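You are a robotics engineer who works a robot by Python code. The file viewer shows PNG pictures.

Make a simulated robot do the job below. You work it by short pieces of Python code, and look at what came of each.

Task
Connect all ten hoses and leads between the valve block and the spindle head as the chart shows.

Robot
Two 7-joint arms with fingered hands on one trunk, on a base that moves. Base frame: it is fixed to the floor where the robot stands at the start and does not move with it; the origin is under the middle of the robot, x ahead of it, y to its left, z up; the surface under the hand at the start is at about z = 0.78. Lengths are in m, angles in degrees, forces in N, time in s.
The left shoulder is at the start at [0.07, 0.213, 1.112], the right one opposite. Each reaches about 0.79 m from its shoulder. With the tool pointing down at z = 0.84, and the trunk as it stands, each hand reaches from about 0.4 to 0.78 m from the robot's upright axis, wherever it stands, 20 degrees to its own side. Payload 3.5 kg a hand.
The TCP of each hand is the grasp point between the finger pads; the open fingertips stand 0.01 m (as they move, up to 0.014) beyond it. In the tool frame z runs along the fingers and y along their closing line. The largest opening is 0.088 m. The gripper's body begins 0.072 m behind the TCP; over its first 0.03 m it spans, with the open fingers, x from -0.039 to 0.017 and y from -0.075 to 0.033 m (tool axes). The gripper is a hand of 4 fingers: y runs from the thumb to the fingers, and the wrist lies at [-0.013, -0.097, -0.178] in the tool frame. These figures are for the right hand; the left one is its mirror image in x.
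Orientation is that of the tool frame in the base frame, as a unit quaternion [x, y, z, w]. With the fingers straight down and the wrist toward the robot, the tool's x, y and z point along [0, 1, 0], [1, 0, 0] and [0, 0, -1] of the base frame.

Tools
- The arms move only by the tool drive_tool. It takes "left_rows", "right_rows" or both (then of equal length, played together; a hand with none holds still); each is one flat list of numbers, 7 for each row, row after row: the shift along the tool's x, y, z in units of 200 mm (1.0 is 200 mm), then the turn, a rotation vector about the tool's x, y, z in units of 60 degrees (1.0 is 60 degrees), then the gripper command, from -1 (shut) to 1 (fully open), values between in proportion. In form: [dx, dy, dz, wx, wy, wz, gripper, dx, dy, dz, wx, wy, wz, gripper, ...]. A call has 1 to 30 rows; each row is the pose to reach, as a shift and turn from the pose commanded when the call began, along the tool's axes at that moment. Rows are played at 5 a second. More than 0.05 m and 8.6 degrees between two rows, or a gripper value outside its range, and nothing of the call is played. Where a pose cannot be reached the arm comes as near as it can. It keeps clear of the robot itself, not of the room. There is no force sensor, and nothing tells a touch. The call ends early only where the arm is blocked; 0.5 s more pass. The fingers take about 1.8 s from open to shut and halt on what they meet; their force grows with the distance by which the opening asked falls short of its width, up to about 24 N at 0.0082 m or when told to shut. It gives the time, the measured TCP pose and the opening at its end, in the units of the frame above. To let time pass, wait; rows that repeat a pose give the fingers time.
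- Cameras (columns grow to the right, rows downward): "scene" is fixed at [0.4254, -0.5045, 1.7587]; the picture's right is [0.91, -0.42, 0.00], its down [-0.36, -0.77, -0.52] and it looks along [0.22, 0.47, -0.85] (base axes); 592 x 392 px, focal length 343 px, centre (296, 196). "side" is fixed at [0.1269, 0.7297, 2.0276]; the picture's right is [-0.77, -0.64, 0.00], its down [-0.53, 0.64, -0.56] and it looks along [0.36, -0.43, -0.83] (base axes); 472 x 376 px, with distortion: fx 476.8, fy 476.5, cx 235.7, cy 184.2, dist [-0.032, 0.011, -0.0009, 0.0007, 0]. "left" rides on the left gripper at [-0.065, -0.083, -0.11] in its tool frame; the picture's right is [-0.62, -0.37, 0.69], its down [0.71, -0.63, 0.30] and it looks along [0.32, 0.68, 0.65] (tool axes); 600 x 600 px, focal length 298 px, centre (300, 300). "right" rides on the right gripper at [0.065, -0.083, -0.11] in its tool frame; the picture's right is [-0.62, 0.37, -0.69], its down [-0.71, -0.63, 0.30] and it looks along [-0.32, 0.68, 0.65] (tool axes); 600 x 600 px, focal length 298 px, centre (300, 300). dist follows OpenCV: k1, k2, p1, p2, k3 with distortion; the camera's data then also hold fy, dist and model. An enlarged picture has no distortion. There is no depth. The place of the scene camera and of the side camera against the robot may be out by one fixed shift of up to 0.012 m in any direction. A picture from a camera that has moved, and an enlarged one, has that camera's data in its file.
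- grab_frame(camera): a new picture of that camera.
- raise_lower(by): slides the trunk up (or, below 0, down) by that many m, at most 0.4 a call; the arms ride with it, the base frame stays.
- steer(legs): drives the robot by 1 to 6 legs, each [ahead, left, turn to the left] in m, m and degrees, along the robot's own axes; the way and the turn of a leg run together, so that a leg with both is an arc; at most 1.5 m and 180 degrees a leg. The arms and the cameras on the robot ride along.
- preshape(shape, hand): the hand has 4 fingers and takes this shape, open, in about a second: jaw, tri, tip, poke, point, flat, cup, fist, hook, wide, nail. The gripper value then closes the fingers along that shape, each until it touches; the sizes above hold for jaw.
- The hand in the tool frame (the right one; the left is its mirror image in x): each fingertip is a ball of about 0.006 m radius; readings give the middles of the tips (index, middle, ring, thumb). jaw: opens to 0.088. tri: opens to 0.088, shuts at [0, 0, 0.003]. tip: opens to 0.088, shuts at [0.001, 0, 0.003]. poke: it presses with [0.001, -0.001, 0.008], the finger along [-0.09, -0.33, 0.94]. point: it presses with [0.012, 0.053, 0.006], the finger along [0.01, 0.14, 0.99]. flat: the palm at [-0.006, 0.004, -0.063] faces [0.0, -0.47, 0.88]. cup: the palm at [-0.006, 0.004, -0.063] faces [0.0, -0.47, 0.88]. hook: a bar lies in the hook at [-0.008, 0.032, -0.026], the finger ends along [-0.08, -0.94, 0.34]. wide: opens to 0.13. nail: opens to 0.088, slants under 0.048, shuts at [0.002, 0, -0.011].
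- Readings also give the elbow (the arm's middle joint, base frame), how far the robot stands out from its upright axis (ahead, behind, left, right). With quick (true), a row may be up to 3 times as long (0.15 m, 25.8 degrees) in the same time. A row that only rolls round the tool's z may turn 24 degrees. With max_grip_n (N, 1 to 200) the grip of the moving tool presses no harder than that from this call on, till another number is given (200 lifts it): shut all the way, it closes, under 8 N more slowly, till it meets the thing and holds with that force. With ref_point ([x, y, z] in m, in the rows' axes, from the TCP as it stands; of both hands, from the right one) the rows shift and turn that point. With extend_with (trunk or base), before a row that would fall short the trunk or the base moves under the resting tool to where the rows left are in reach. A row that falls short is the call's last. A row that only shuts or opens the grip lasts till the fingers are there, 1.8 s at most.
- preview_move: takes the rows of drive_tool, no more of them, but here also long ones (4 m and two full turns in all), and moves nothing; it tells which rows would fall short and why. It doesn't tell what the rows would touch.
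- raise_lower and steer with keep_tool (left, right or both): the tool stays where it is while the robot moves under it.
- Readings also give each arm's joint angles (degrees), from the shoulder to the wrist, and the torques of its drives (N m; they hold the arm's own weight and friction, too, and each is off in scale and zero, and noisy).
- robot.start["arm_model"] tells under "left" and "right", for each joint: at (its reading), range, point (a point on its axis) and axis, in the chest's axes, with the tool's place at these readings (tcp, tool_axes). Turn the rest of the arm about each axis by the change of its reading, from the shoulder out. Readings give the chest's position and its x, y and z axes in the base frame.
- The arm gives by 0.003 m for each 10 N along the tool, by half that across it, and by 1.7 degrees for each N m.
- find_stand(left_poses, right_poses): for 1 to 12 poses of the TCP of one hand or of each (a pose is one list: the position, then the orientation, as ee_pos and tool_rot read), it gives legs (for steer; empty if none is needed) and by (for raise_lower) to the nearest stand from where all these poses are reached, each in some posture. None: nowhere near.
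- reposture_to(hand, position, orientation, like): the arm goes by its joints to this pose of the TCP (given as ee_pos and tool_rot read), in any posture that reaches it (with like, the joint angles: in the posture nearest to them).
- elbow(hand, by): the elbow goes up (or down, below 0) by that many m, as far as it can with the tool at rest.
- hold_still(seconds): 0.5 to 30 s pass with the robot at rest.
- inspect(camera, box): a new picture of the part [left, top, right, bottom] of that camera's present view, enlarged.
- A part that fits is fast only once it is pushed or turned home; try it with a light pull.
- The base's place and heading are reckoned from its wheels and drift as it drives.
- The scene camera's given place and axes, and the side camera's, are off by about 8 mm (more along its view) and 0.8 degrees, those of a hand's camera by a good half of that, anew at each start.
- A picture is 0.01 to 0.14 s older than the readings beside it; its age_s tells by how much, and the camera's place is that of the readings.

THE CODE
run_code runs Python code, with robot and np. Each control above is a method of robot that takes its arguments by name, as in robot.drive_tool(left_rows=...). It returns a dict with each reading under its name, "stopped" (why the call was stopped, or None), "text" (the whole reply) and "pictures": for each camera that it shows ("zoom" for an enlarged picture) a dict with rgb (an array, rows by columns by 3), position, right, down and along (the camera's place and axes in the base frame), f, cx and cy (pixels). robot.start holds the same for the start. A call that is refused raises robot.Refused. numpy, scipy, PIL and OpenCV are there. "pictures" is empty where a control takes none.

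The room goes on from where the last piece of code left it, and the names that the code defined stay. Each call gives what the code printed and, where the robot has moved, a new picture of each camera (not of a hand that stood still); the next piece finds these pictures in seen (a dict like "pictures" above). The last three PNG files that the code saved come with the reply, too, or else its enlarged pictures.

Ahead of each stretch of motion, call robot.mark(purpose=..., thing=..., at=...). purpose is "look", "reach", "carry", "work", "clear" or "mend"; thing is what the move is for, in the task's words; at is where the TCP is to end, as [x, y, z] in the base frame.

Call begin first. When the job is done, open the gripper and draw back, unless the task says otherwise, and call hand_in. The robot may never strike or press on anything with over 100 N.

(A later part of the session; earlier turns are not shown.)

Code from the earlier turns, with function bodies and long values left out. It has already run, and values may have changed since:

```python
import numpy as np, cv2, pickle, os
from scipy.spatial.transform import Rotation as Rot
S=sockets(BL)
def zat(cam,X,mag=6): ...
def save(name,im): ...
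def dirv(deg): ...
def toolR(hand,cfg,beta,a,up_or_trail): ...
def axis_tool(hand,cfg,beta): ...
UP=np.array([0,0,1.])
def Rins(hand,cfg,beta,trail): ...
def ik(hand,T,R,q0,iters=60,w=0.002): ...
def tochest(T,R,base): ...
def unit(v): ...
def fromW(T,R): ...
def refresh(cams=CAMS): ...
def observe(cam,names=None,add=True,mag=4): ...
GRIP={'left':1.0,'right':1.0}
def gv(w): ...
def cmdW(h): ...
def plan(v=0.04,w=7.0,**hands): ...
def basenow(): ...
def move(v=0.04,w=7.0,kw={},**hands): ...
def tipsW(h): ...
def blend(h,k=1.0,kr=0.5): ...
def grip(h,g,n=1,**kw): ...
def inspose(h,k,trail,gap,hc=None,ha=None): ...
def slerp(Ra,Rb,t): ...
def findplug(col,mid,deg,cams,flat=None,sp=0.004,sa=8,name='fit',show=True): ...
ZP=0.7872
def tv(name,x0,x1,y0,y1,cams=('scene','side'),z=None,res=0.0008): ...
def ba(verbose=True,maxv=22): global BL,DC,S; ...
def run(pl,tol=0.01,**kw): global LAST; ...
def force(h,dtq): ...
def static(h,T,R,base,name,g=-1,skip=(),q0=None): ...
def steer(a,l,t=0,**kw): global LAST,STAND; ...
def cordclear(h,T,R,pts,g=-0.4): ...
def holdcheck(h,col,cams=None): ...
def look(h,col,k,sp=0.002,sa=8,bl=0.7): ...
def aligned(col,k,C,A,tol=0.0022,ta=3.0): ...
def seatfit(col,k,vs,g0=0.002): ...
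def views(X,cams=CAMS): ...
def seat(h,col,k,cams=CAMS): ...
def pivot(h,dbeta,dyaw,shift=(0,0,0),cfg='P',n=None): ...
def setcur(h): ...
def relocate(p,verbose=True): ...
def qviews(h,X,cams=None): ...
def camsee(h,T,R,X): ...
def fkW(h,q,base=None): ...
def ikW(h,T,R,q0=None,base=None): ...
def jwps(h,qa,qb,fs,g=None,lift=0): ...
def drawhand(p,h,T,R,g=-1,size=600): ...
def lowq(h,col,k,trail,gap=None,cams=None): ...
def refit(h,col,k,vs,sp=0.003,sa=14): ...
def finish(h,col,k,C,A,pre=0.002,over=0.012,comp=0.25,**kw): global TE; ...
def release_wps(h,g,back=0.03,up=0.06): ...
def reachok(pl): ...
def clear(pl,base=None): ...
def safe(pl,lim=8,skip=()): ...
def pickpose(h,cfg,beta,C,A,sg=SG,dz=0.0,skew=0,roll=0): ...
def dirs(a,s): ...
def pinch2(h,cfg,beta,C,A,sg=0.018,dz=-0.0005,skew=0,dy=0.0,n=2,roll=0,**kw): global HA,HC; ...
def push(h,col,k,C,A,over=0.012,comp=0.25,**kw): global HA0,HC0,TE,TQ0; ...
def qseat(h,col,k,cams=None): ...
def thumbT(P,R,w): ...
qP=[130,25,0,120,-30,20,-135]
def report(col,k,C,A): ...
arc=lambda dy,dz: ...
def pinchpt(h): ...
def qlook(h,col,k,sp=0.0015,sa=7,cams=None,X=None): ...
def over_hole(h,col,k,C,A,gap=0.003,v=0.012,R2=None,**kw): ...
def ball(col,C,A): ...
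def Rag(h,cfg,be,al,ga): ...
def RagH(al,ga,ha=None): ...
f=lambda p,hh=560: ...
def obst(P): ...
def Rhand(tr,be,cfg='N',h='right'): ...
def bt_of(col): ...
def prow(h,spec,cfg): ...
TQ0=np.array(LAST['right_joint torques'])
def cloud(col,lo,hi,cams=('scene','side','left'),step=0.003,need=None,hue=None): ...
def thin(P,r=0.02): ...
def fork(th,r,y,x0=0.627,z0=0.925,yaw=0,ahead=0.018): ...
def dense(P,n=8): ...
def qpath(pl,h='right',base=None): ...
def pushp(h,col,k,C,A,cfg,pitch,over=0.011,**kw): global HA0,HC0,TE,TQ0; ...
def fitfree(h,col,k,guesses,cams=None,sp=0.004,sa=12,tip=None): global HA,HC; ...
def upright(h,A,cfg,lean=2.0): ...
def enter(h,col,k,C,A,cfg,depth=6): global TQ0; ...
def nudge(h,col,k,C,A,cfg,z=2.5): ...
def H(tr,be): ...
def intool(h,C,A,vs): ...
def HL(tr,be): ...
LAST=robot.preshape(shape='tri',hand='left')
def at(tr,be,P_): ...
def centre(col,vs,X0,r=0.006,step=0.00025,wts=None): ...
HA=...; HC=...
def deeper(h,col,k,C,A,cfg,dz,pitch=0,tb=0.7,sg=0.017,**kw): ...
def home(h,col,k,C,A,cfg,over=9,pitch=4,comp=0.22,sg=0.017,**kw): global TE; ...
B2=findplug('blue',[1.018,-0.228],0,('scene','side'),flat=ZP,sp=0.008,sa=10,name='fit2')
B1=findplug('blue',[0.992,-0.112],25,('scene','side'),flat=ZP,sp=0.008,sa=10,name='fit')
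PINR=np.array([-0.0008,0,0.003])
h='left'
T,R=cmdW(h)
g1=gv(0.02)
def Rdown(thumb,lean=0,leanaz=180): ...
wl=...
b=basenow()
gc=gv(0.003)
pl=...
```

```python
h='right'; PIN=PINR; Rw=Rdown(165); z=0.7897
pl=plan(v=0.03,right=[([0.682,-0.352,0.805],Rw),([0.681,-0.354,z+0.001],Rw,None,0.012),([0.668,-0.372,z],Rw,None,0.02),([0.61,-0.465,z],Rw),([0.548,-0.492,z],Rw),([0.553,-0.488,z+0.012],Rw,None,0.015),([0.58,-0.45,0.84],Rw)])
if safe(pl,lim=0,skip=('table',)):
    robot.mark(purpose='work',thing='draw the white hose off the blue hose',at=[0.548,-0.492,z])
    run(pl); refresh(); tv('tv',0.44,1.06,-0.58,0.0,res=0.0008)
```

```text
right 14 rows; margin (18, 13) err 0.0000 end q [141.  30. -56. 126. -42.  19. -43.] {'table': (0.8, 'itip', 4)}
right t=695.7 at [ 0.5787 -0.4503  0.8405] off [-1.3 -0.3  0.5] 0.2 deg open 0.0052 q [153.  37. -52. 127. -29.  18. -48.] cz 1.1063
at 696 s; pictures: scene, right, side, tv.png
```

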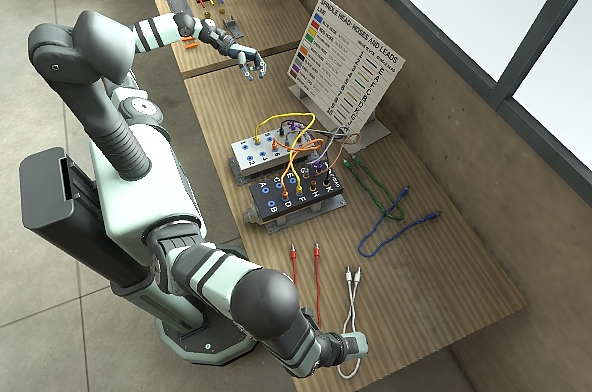

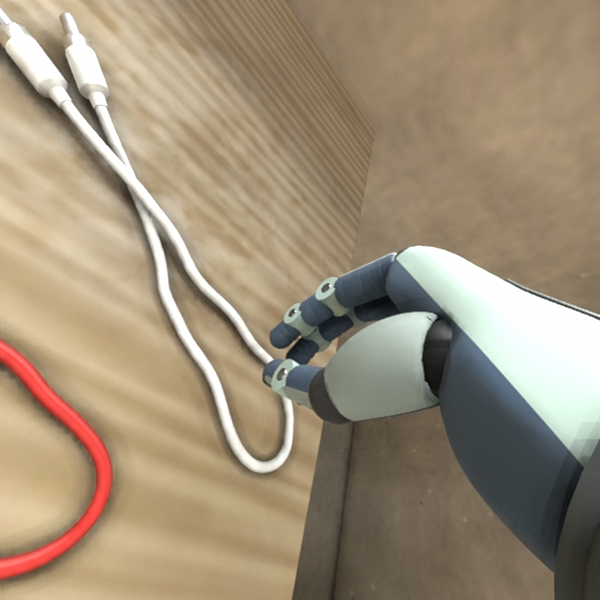

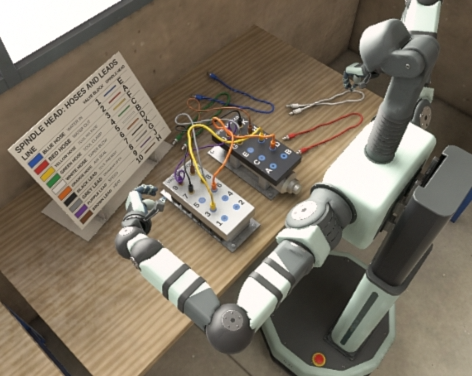

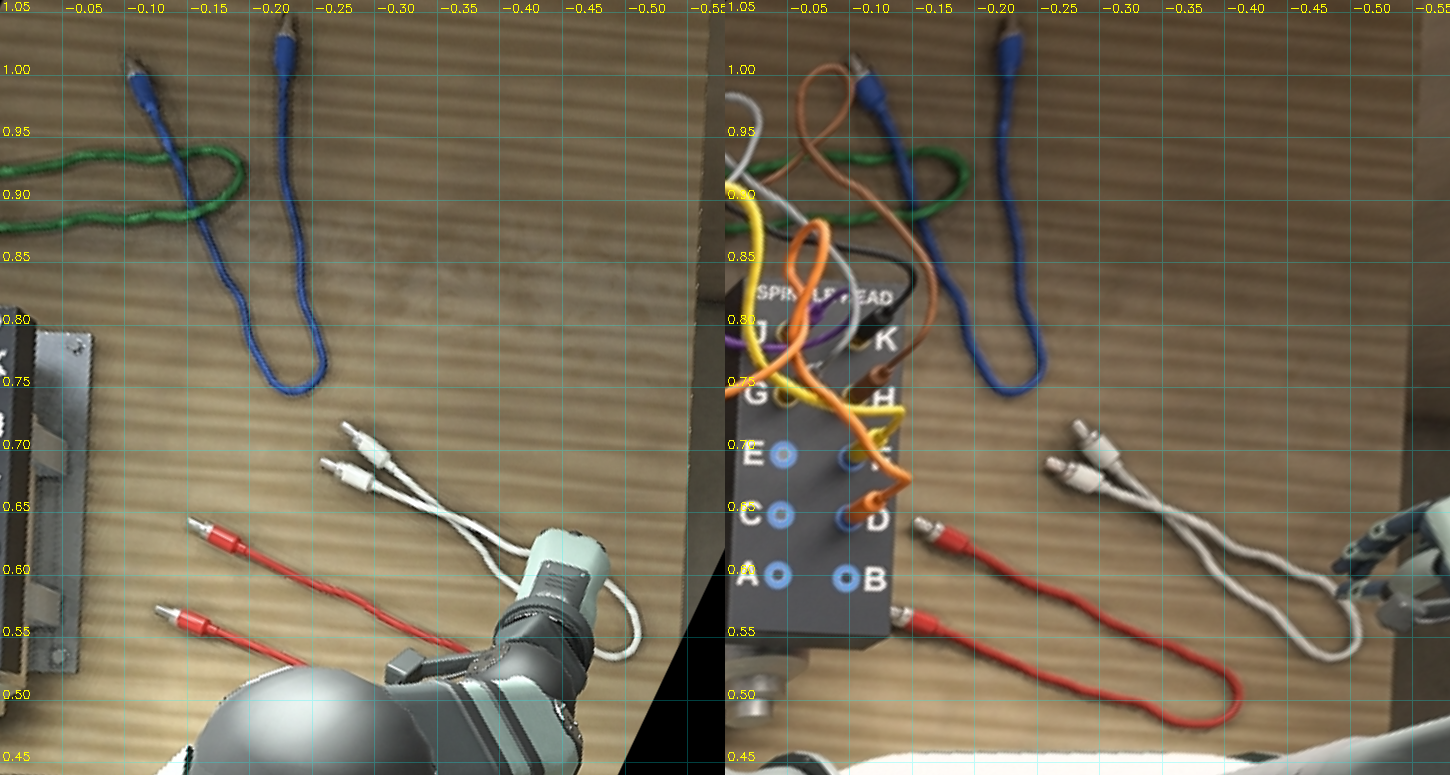

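```python
Rb=Rdown(140); z=0.7897
pl=plan(v=0.04,right=[([0.72,-0.28,0.83],Rdown(148)),([0.772,-0.234,0.805],Rb),([0.771,-0.234,z+0.001],Rb,None,0.012),([0.755,-0.234,z],Rb,None,0.02),([0.638,-0.226,z],Rb,None,0.03),([0.645,-0.226,z+0.012],Rb,None,0.015),([0.70,-0.23,0.835],Rdown(125),gv(0.015))])
if safe(pl,lim=0,skip=('table',)):
    robot.mark(purpose='work',thing='draw the blue hose within reach',at=[0.638,-0.226,z])
    run(pl); refresh(); tv('tv',0.55,1.06,-0.40,0.12,res=0.0007)
```

```text
right 18 rows; margin (12, 13) err 0.0000 end q [128.   7.  24. 118.  55.   7.  59.] {'table': (0.8, 'itip', 9), 'spindle': (31.0, 'cam', 13)}
right t=699.9 at [ 0.7002 -0.2303  0.8357] off [ 0.2 -0.3  0.7] 0.2 deg open 0.0143 q [133.  -9.  10. 120.  35.   3.  65.] cz 1.1064
at 700 s; pictures: scene, right, side, tv.png
```

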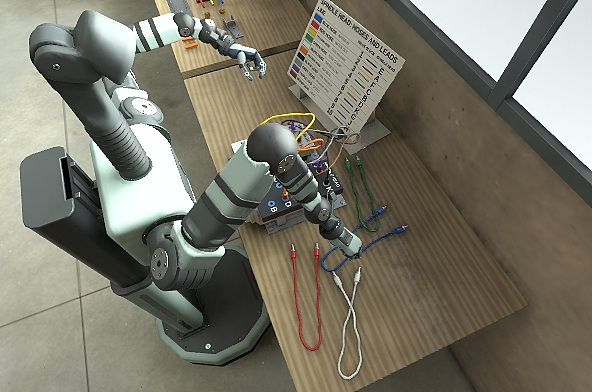

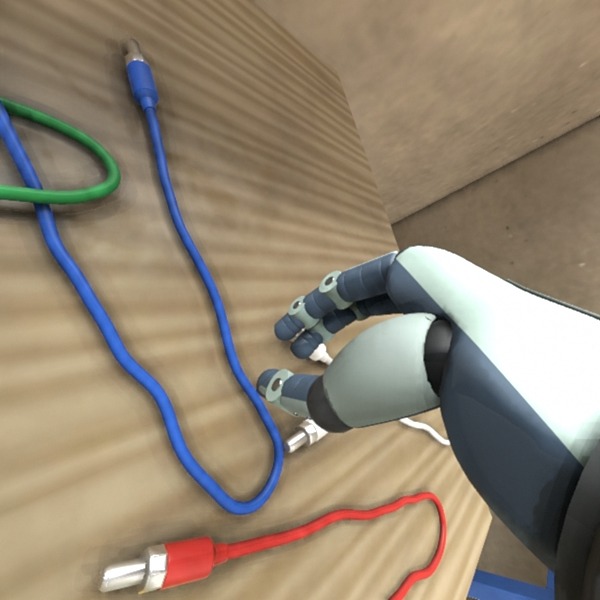

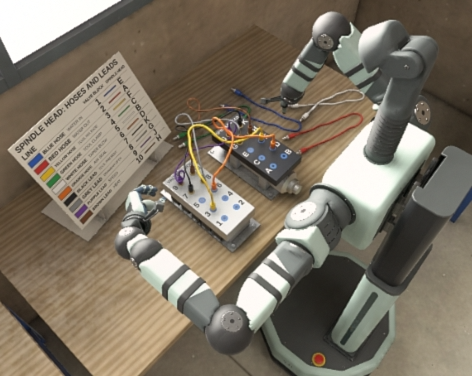

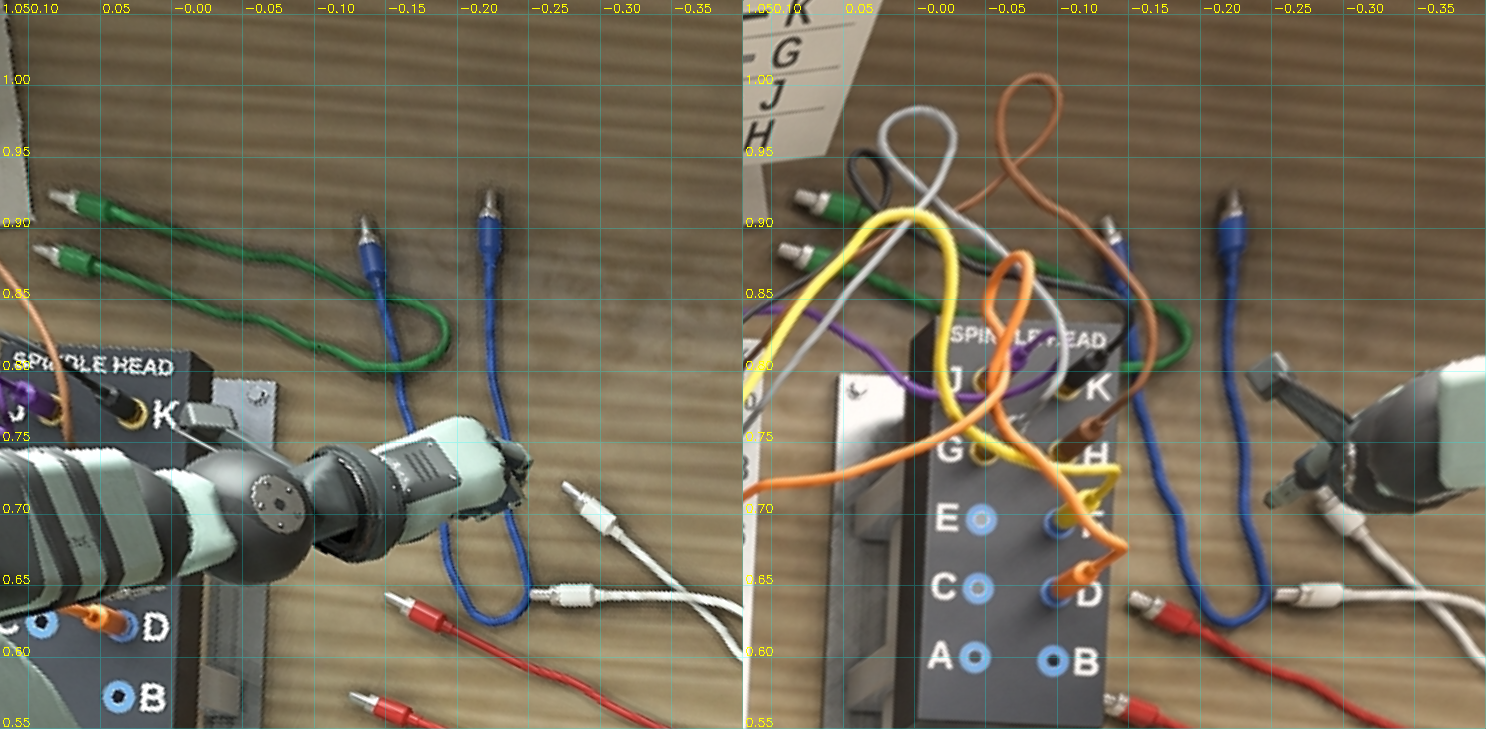

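```python
Cb,Ab=findplug('blue',[0.895,-0.223],0,('scene','side','right'),flat=ZP,sp=0.006,sa=8)
def hosepose(h,cfg,be,C,A,sg=0.047,z=None,roll=3.5):
    a=unit(np.r_[A[:2],0]); sgn=(1 if cfg=='N' else -1)*(1 if h=='right' else -1)
    u=Rot.from_rotvec(np.radians(roll*sgn)*a).apply(UP); R=toolR(h,cfg,be,a,u); M=C-sg*a; M[2]=z if z else C[2]
    return M-R@PIN,R
Tp,Rp=hosepose(h,'P',84,Cb,Ab,z=0.7865); g=gv(0.026); print(Tp,Rp[:,1])
pl=plan(v=0.035,right=[((cmdW(h)[0]+Tp)/2+[0,0,0.02],slerp(cmdW(h)[1],Rp,0.6),g),(Tp+[0,0,0.018],Rp,g)])
if safe(pl,lim=5):
    robot.mark(purpose='reach',thing='blue hose just behind its plug',at=[float(x) for x in Tp])
    run(pl); refresh(); print(blend(h))
    Cb,Ab=findplug('blue',Cb-0.016*Ab,Ab,('right','scene','side'),flat=None,sp=0.003,sa=6,name='fit2')
```

```text
fit shoulder [ 0.9114 -0.223   0.7872] dir -0.6 slope 0.0 [('scene', 0.45), ('side', 0.31), ('right', 0.3)]
[ 0.8649 -0.2223  0.7896] [-0.0112 -0.9981  0.061 ]
right 7 rows; margin (7, 6) err 0.0000 end q [ 93. -16.  -4.  36.  58. -47.  61.] {'table': (18.4, 'ttip', 6)}
right t=702.5 at [ 0.8655 -0.2221  0.8082] off [0.7 0.2 0.6] 0.2 deg open 0.0249 q [ 97. -18.  -8.  44.  49. -48.  70.] cz 1.1058
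[-0.2037 -0.652  -1.5307]
fit2 shoulder [ 0.9124 -0.2225  0.7854] dir -0.4 slope 0.3 [('right', 0.77), ('scene', 0.09), ('side', 0.06)]
at 703 s; pictures: scene, right, side, fit.png, fit2.png
```

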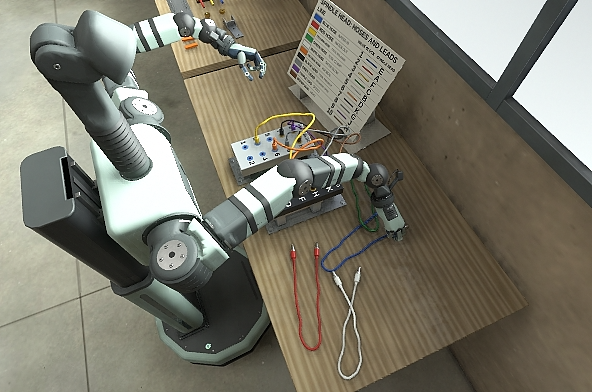

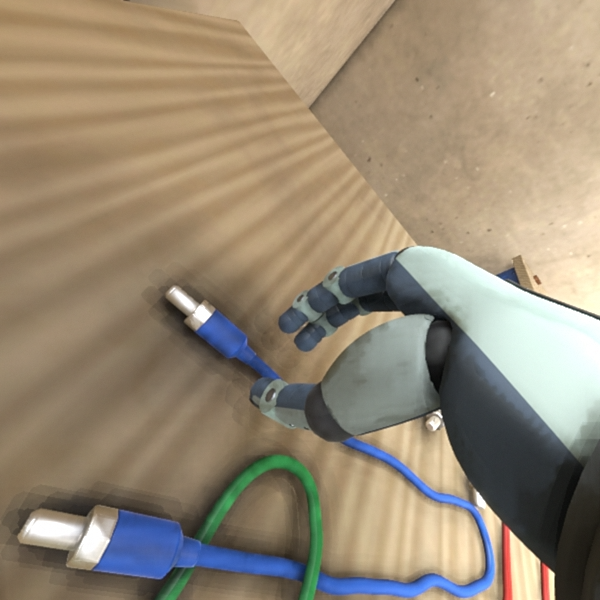

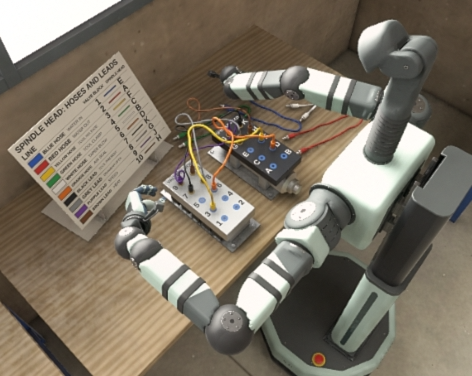

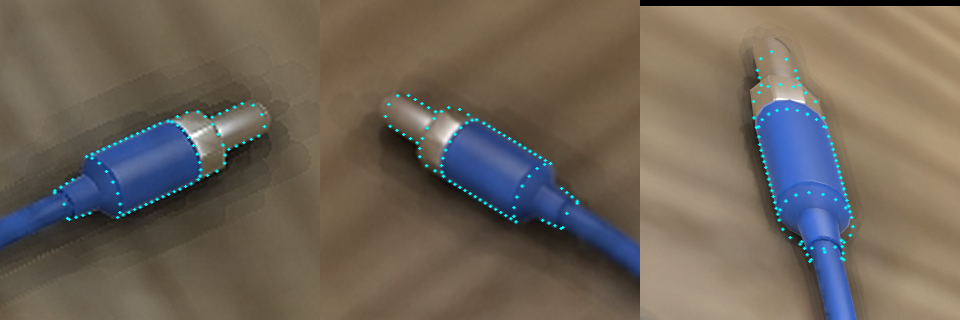

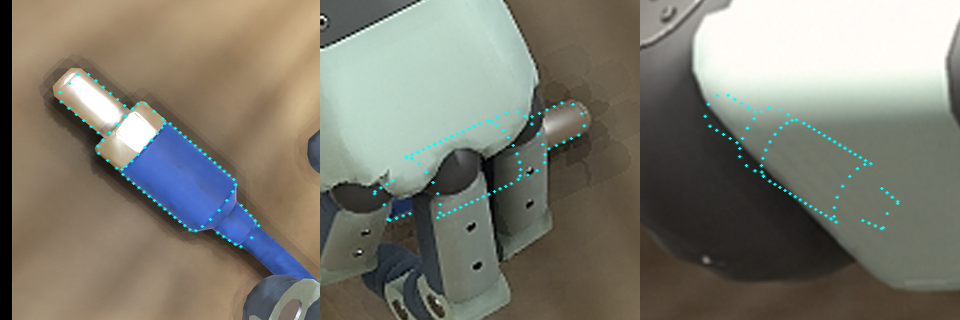

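```python
def hosegrip(h,cfg,be,C,A,z=0.7848,sg=0.047,N=12,roll=3.5):
    global HC,HA,TQ0
    Tp,Rp=hosepose(h,cfg,be,C,A,sg,z,roll); T,R=cmdW(h); tq=np.array(LAST[h+'_joint torques'])
    ok=move(v=0.012,**{h:[(Tp+[0,0,min(0.016,(T[2]-Tp[2])*0.5)],Rp),(Tp,Rp)]}); print('force',np.round(force(h,np.array(LAST[h+'_joint torques'])-tq),1))
    if ok: grip(h,-1,2,max_grip_n=N)
    HA=axis_tool(h,cfg,be); HC=PIN+[0,-0.002,-0.0015]+sg*HA; print(np.round(np.array(LAST[h+'_fingertips'])[[0,1,3]]*1000,1).tolist()); return Tp,Rp
hosegrip(h,'P',84,np.array([0.912,-0.2227,0.7865]),dirv(-0.5))
C,A,vs=qlook(h,'blue',None,sp=0.003,sa=10,cams=('right','scene')); intool(h,C,A,vs)
save('z',zat('right',cmdW(h)[0]+[0.01,0,0],3)['rgb'])
```

```text
right t=703.8 at [ 0.8658 -0.2214  0.792 ] off [0.3 0.7 4.1] 0.2 deg open 0.0254 q [ 93. -18. -10.  41.  48. -49.  71.] cz 1.1052
force [-0.5  1.   4.5]
right t=705.5 at [ 0.8663 -0.2226  0.7914] off [ 0.9 -0.5  3.5] 0.3 deg open 0.0 q [ 93. -18. -10.  41.  48. -49.  71.] cz 1.1051
[[7.8, 2.1, 3.4], [-9.2, 3.2, 4.1], [-0.1, -12.2, 3.8]]
   right rings []
held [ 0.0471 -0.0074  0.0045] [ 0.9957 -0.0923  0.0049] beta 89.7 pinch at s=-47.6 off [-0.2 -1.8 -0.5] [('right', 0.56), ('scene', 0.1)]
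  tips s [-38.9 -55.9 -45.4] beyond axis [-4.4 -3.5 -3.9] side [-6.7 -6.2  8.3]
  in tool: slid -0.3 s [-37.8 -54.8 -44.3] beyond [-3.1 -2.2 -2.7] beta 89 side tilt -5 tips [[7.8, 2.1, 3.4], [-9.2, 3.2, 4.1], [-0.1, -12.2, 3.8]]
at 706 s; pictures: scene, right, side, held.png, z.png
```

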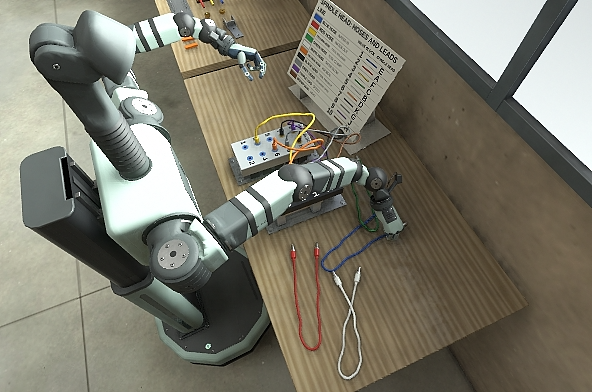

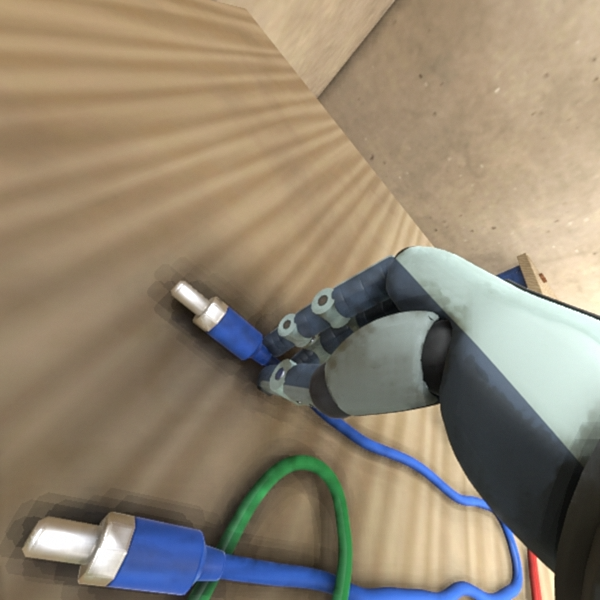

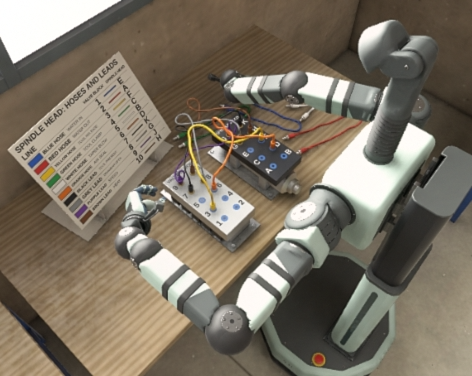

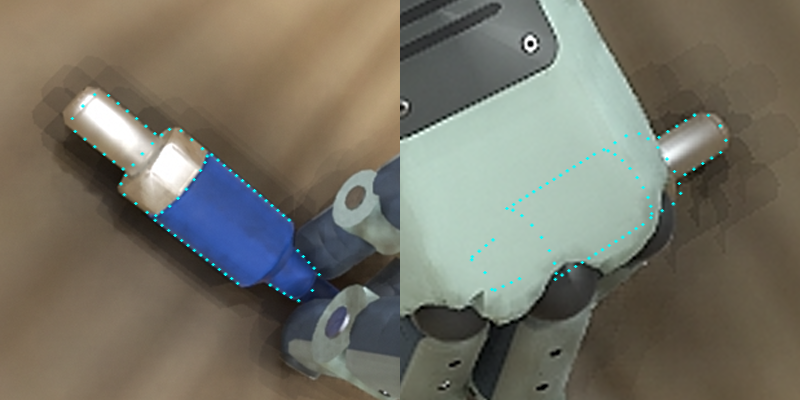

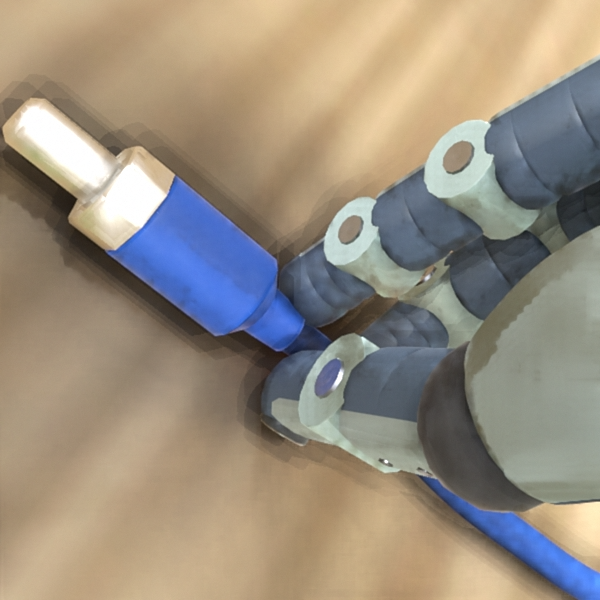

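```python
T,R=cmdW(h); T5,R5=S['E']+[0,0,0.08],None
robot.mark(purpose='carry',thing='blue hose plug to socket E',at=[float(x) for x in T5])
move(v=0.02,right=[(T+[-0.015,0,0.04],R)])
C,A,vs=qlook(h,'blue',None,sp=0.003,sa=10,cams=('right','scene')); intool(h,C,A,vs)
Po=thin(cloud('orange',[0.56,-0.08,0.92],[0.82,0.22,1.10],cams=('scene','side','left'),need=3),0.02); Py=thin(cloud('yellow',[0.58,-0.06,0.9],[0.80,0.27,1.15],cams=('scene','side','left'),need=3),0.02)
print(np.round(Po[np.argsort(Po[:,1])],3).tolist()); print(np.round(Py[np.argsort(Py[:,1])],3).tolist())
```

```text
right t=707.0 at [ 0.8495 -0.2215  0.8299] off [-1.   0.6  2. ] 0.2 deg open 0.0 q [105. -17.  -1.  56.  51. -42.  71.] cz 1.1046
   right rings []
held [0.0428 0.0011 0.0189] [0.9388 0.0905 0.3324] beta 70.5 pinch at s=-44.9 off [ 0.1 -0.5 -0.1] [('right', 0.57), ('scene', 0.12)]
  tips s [-37.9 -53.6 -47.2] beyond axis [-4.9  0.8 -1.7] side [-6.  -7.1  8.2]
  in tool: slid 1.1 s [-37.7 -53.4 -47. ] beyond [-5.7 -0.  -2.9] beta 70 side tilt 5 tips [[9.1, 4.2, 3.9], [-7.6, 3.7, 4.0], [0.7, -10.9, 3.8]]
[[0.721, 0.054, 0.969], [0.755, 0.055, 0.989], [0.747, 0.058, 0.962], [0.731, 0.059, 0.994], [0.756, 0.059, 0.97], [0.716, 0.061, 0.987], [0.7, 0.062, 0.977], [0.661, 0.08, 0.982], [0.658, 0.095, 0.967], [0.653, 0.114, 0.959], [0.647, 0.145, 0.947], [0.651, 0.161, 0.93], [0.653, 0.174, 0.923]]
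[[0.678, 0.087, 0.972], [0.695, 0.097, 0.98], [0.71, 0.102, 0.989], [0.727, 0.104, 1.0], [0.743, 0.108, 1.006], [0.764, 0.135, 1.012], [0.773, 0.142, 0.991], [0.768, 0.145, 1.002], [0.757, 0.158, 0.999], [0.741, 0.172, 0.994], [0.724, 0.187, 0.987], [0.71, 0.194, 0.984], [0.693, 0.205, 0.977], [0.674, 0.217, 0.972], [0.66, 0.222, 0.965], [0.643, 0.224, 0.956], [0.627, 0.229, 0.945], [0.616, 0.232, 0.928], [0.611, 0.234, 0.908]]
at 708 s; pictures: scene, right, side, held.png
```

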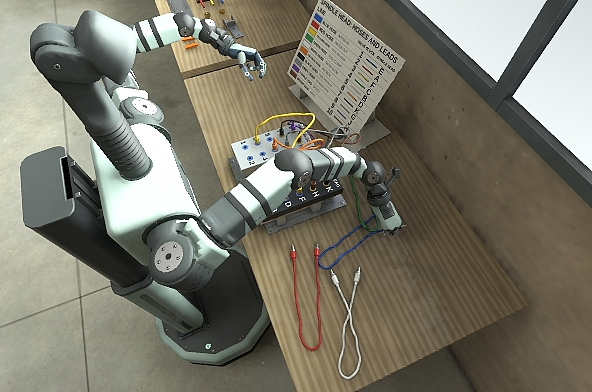

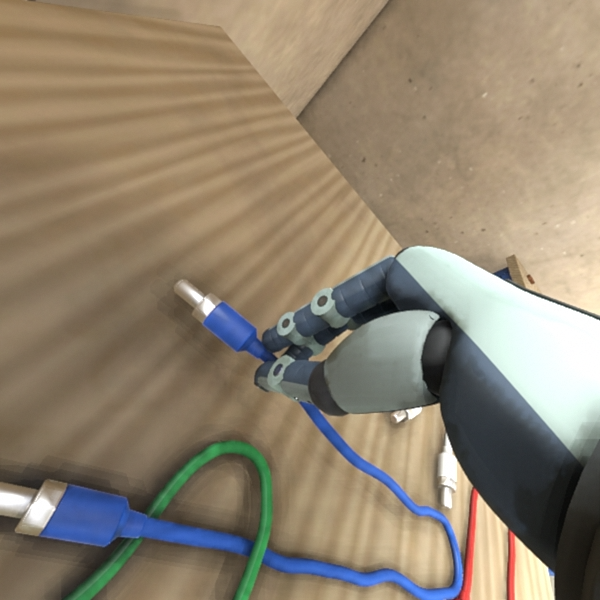

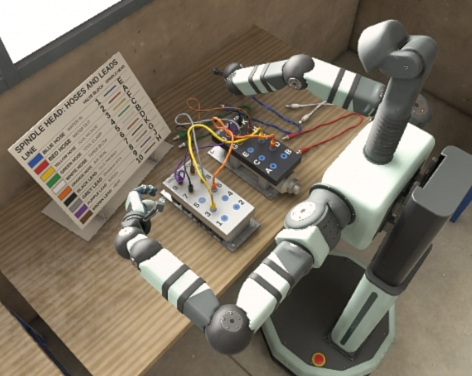

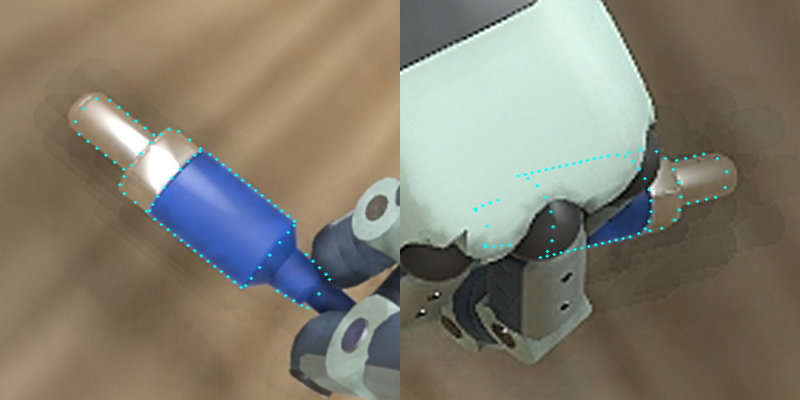

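```python
T,R=cmdW(h); z1=zat('right',T+R@[0,0,0.003],5)['rgb']
LAST=robot.hold_still(seconds=1.5)
C,A,vs=qlook(h,'blue',None,sp=0.002,sa=6,cams=('right','scene')); intool(h,C,A,vs)
z2=zat('right',T+R@[0,0,0.003],5)['rgb']; save('z',np.hstack([z1,z2]))
refresh(['side']); save('z2',f(zat('side',T,6),500))
```

```text
right rings []
held [ 0.0443 -0.0011  0.0167] [0.9691 0.0305 0.2448] beta 75.8 pinch at s=-45.4 off [ 0.4 -1.3 -1.6] [('right', 0.64), ('scene', 0.09)]
  tips s [-38.4 -54.8 -47.2] beyond axis [-5.  -1.4 -3.5] side [-4.8 -6.   8.9]
  in tool: slid -0.9 s [-38.4 -54.8 -47.2] beyond [-4.4 -0.8 -2.6] beta 76 side tilt 2 tips [[9.2, 3.0, 4.5], [-7.6, 3.7, 4.0], [0.7, -10.9, 3.8]]
at 709 s; pictures: scene, side, held.png, z.png, z2.png
```

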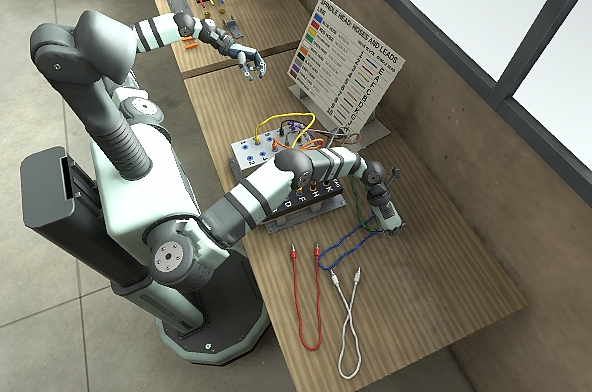

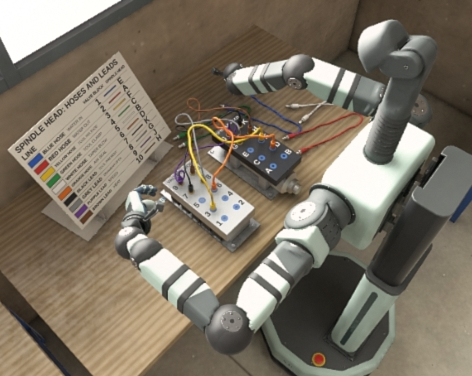

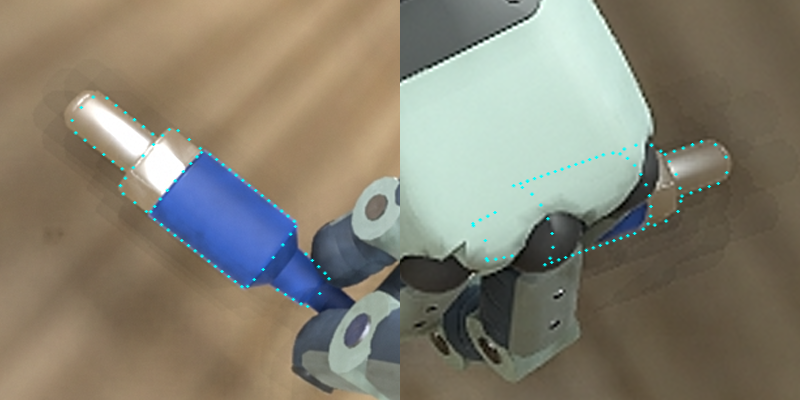

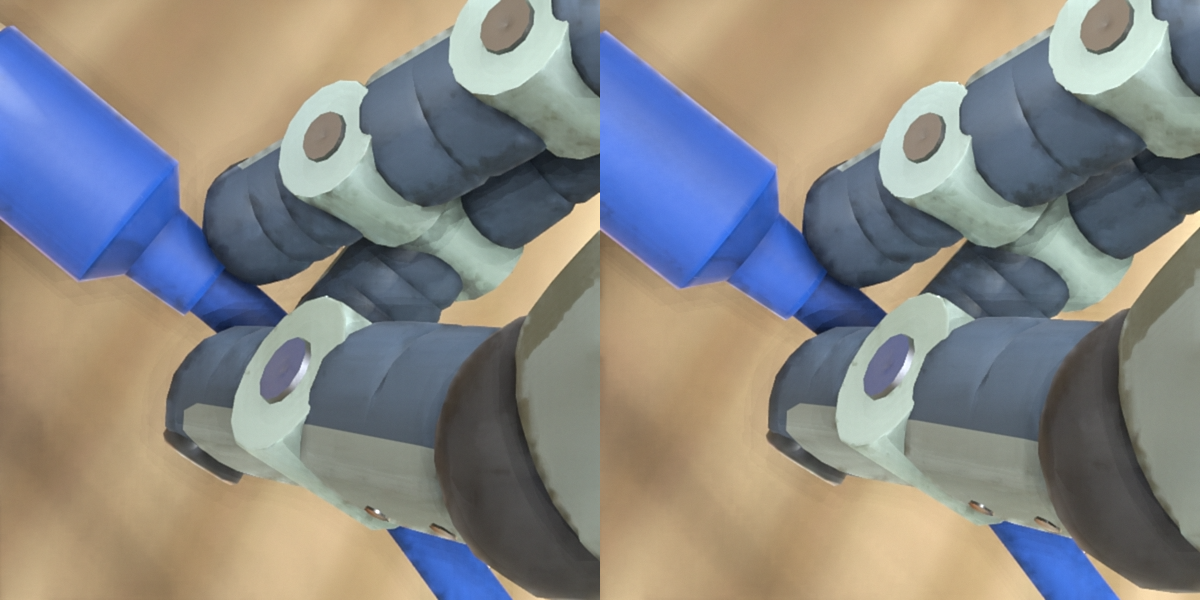

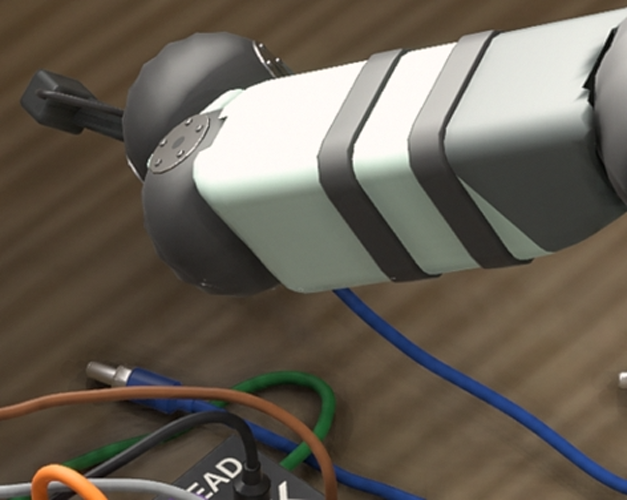

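```python
def HP(tr,be): return Rins('right','P',be,tr)
def atP(tr,be,P_): R=HP(tr,be); return (np.array(P_)-R@PIN,R)
T,R=cmdW(h); print(np.round(HP(0,-6)-R,2))
w1=[atP(35,0,[0.835,-0.245,0.875]),atP(85,12,[0.81,-0.26,0.915]),atP(135,35,[0.80,-0.245,0.94])]
pl=plan(v=0.04,right=w1); print(safe(pl)); q=ikW(h,*w1[-1],q0=np.array([130,30,0,100,0,20,-60]))[0]
b=basenow(); b2=[b[0]-0.20,b[1]+0.08,b[2],b[3]]
q=np.array(LAST['right_joint angles'])
for T_,R_,g_ in pl[h]: q,e,m=ik(h,*tochest(*fromW(T_,R_),b),q,iters=16)
w2=[atP(135,35,[0.60,-0.165,0.94]),atP(155,60,[0.572,-0.10,0.98]),atP(158,74,[0.562,-0.02,0.99]),atP(152,76,[0.595,0.025,0.975]),atP(148,76,S['E']+[0,0,0.07]),atP(148,76,S['E']+[0,0,0.042])]
for i,(T_,R_) in enumerate(w2): q=static(h,T_,R_,b2,'w%d'%i,q0=q)
```

```text
[[-0.    0.01  0.  ]
 [ 0.   -0.    0.06]
 [ 0.   -0.06 -0.  ]]
right 22 rows; margin (8, 0) err 0.0000 end q [146.  31.  12. 116.  11.  17. -80.] {}
True
w0                     [144  37  18 116  17  17 -83] e 0.000 m 26 {}
w1                     [ 143   47   25  133    8   41 -120] e 0.000 m 11 {}
w2                     [ 130   34   35  136   -1   66 -130] e 0.000 m 8 {}
w3                     [  98   32   76  123   43   76 -118] e 0.000 m 21 {}
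w4                     [ 105   25   64  111   35   70 -114] e 0.000 m 33 {'spindle': (18, 'cam')}
w5                     [ 106   21   56  109   27   71 -114] e 0.000 m 35 {'spindle': (4, 'cam'), 'nose': (18, 'cam')}
at 709 s; pictures: scene, side
```

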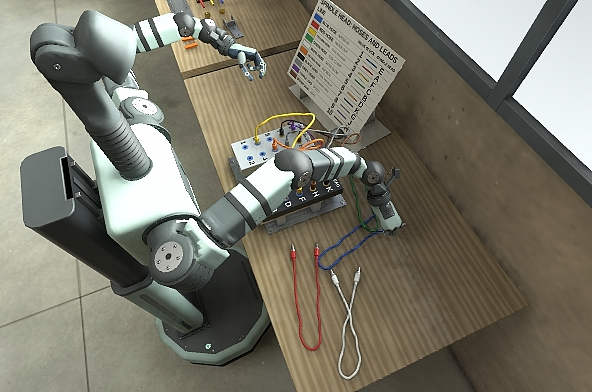

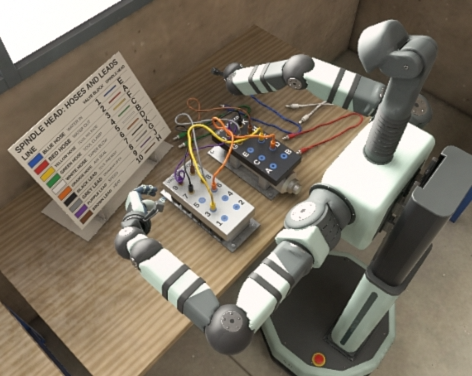

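```python
if run(pl):
    steer(-0.20,0.08); print(basenow(),cmdW(h)[0])
    C,A,vs=qlook(h,'blue',None,sp=0.004,sa=16,cams=('right','scene','left')); intool(h,C,A,vs)
```

```text
right t=714.1 at [ 0.7962 -0.2431  0.9431] off [-2.2  0.2  1.1] 0.1 deg open 0.0 q [145.  -0. -16. 116. -23.  18. -64.] cz 1.1055
None [0.0349, 0.0954, 0.3]
[0.0313, 0.0986, 0.3, 1.1051] [ 0.598  -0.1649  0.9421]
   right rings []
   left rings ['A', 'B', 'C'][-0.11  0.07  0.04 -0.01 -0.03 -0.03]
held [0.0453 0.     0.0173] [0.9729 0.0927 0.2119] beta 77.7 pinch at s=-45.5 off [ 0.7 -0.6 -2.8] [('right', 0.48), ('scene', 0.07), ('left', 0.53)]
  tips s [-37.7 -54.6 -45.2] beyond axis [-5.6 -1.4 -3.4] side [-6.4 -6.8  8. ]
  in tool: slid -1.1 s [-37.5 -54.4 -45. ] beyond [-3.4  0.8 -1.3] beta 78 side tilt 5 tips [[9.2, 3.0, 4.5], [-8.2, 1.8, 5.0], [2.8, -12.0, 5.0]]
at 717 s; pictures: scene, right, left, side, held.png
```

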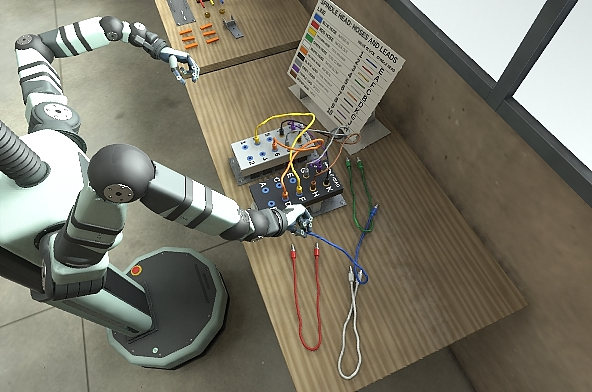

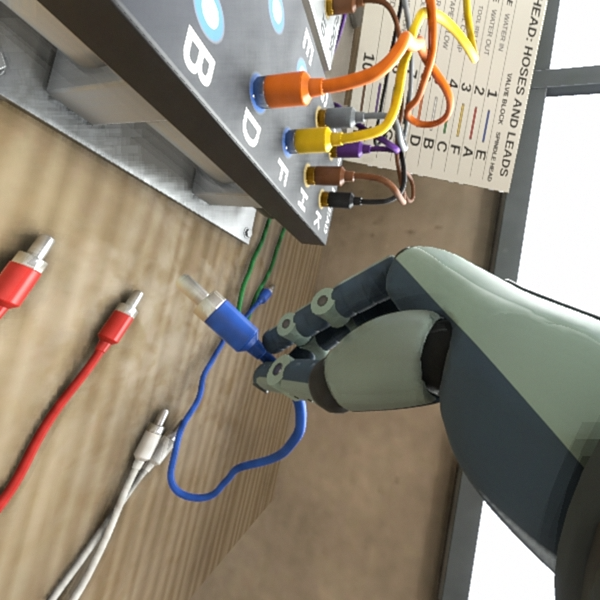

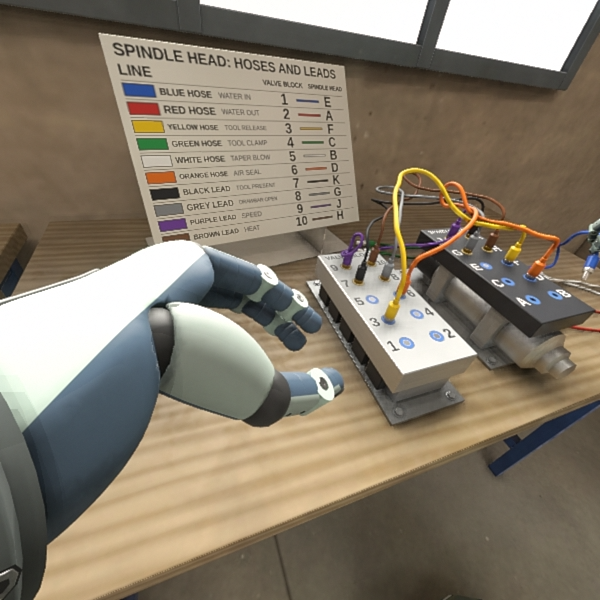

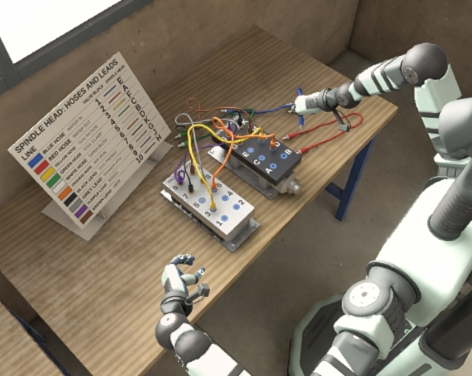

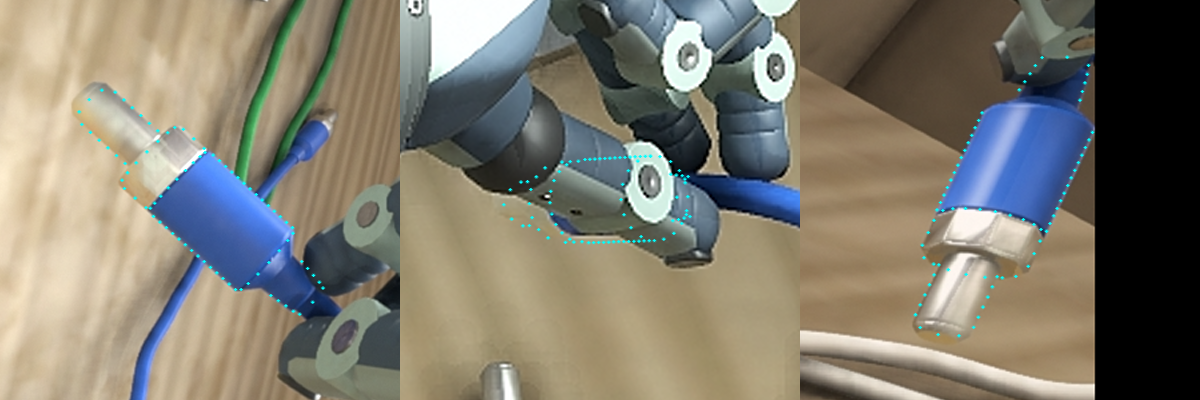

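```python
observe('left'); observe('right'); ba()
T4,R4=inspose(h,'E',148,0.030); Tn=T4+0.022*dirv(165)
wps=[atP(155,60,[0.572,-0.10,0.98]),atP(158,74,[0.562,-0.02,0.99]),([0.59,0.028,0.98],slerp(HP(155,76),R4,0.7)),(Tn,R4)]
pl=plan(v=0.035,right=wps)
Pc=np.vstack([dense(np.array([[0.599,-0.027,0.93],[0.598,-0.025,0.96],[0.646,0.024,0.972],[0.68,0.06,0.98]])),dense(np.array([[0.643,-0.027,0.92],[0.645,-0.02,0.956],[0.644,0.0,0.967],[0.678,0.087,0.972]])),Po])
print([(i,cordclear(h,p[0],p[1],Pc,-1)) for i,p in enumerate(pl[h]) if cordclear(h,p[0],p[1],Pc,-1)])
if safe(pl):
    run(pl); C,A,vs=qlook(h,'blue','E',sp=0.003,sa=10); report('blue','E',C,A); intool(h,C,A,vs)
```

```text
left 1(-0.0,-0.4) 2(-0.1,-0.4) 4(-0.1,-0.5) 5(0.0,-0.5) A(-0.2,-0.6) B(-0.3,-0.6) C(-0.2,-0.6) E(-0.2,-0.7)
right 
ba: rms 0.18 valve shift [-0.  0.  0.] z 0.8601099013807849 odo [ 1.07  0.35 -0.21] left [0.6 1.9 2.1]| right [ 1.5 -2.   3.6] last [-0.02  0.09  0.08 -0.01 -0.   -0.01]
[]
right 11 rows; margin (8, 6) err 0.0000 end q [122.   3.  48. 112.  58.  59. -72.] {}
right t=719.5 at [0.62   0.0354 0.9755] off [-0.3  0.7  1.7] 0.4 deg open 0.0 q [132. -10.  36. 114.  52.  53. -56.] cz 1.106
   right rings ['A', 'C'][ 0.19 -0.28  0.44 -0.05 -0.13  0.02]
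   left rings ['A', 'C', 'E'][-0.2   0.11 -0.77  0.06 -0.   -0.01]
held [0.0447 0.0006 0.0146] [0.9755 0.0924 0.1999] beta 78.4 pinch at s=-44.9 off [ 0.5 -1.2 -1.7] [('right', 0.4), ('left', 0.37), ('scene', 0.17)]
  tip - socket [-23.2   7.7  17.1] shoulder - socket [-23.    7.6  31.1] tilt [-0.6  0.3]
  tips s [-38.1 -54.7 -46.7] beyond axis [-3.5 -0.6 -2.6] side [-6.2 -7.4  8.4]
  ball [-23.1   7.6] bottom 15.0 lean 0.7
  in tool: slid 1.9 s [-36.9 -53.5 -45.5] beyond [-4.5 -1.7 -3.1] beta 78 side tilt 5 tips [[9.2, 3.0, 4.5], [-7.7, 2.6, 4.0], [2.0, -12.3, 3.7]]
at 720 s; pictures: scene, right, side, held.png
```

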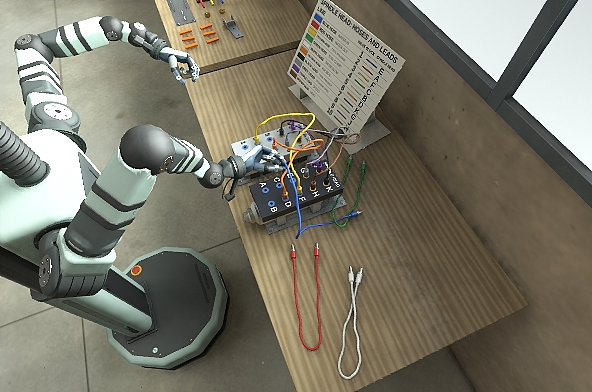

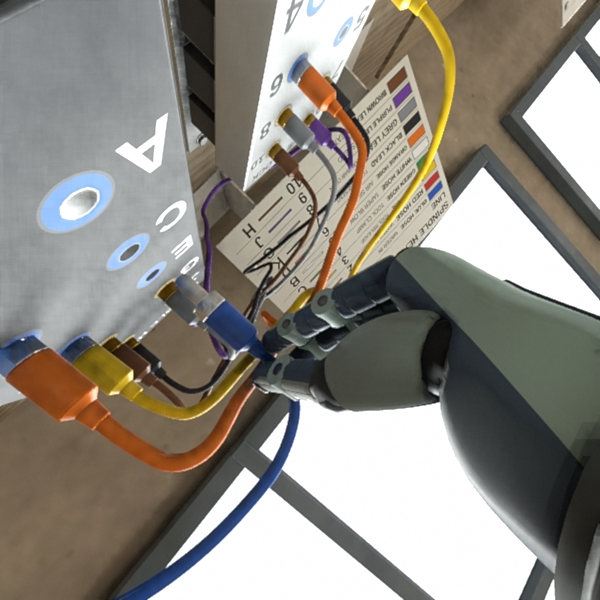

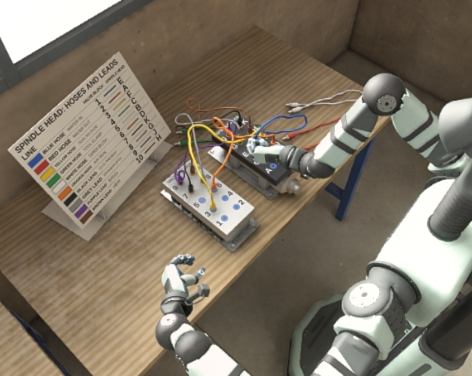

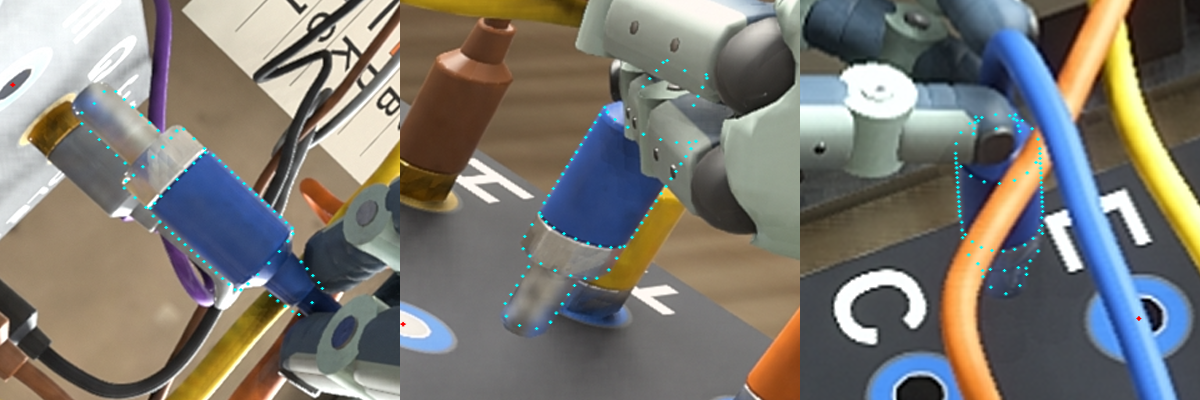

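```python
C,A,vs=qlook(h,'blue','E'); report('blue','E',C,A)
```

```text
   right rings ['A', 'C'][ 0.15 -0.3   0.53 -0.04 -0.15  0.02]
   left rings ['A', 'C', 'E'][-0.19  0.11 -0.76  0.06 -0.   -0.01]
held [0.0447 0.0006 0.0147] [0.9751 0.0895 0.203 ] beta 78.2 pinch at s=-44.9 off [ 0.5 -1.3 -1.6] [('right', 0.4), ('left', 0.37), ('scene', 0.17)]
  tip - socket [-23.1   7.5  17.1] shoulder - socket [-23.    7.5  31.1] tilt [-0.5  0.1]
  tips s [-38.2 -54.8 -46.7] beyond axis [-3.5 -0.5 -2.5] side [-6.1 -7.3  8.5]
  ball [-23.1   7.5] bottom 15.0 lean 0.6
at 720 s; pictures: held.png
```

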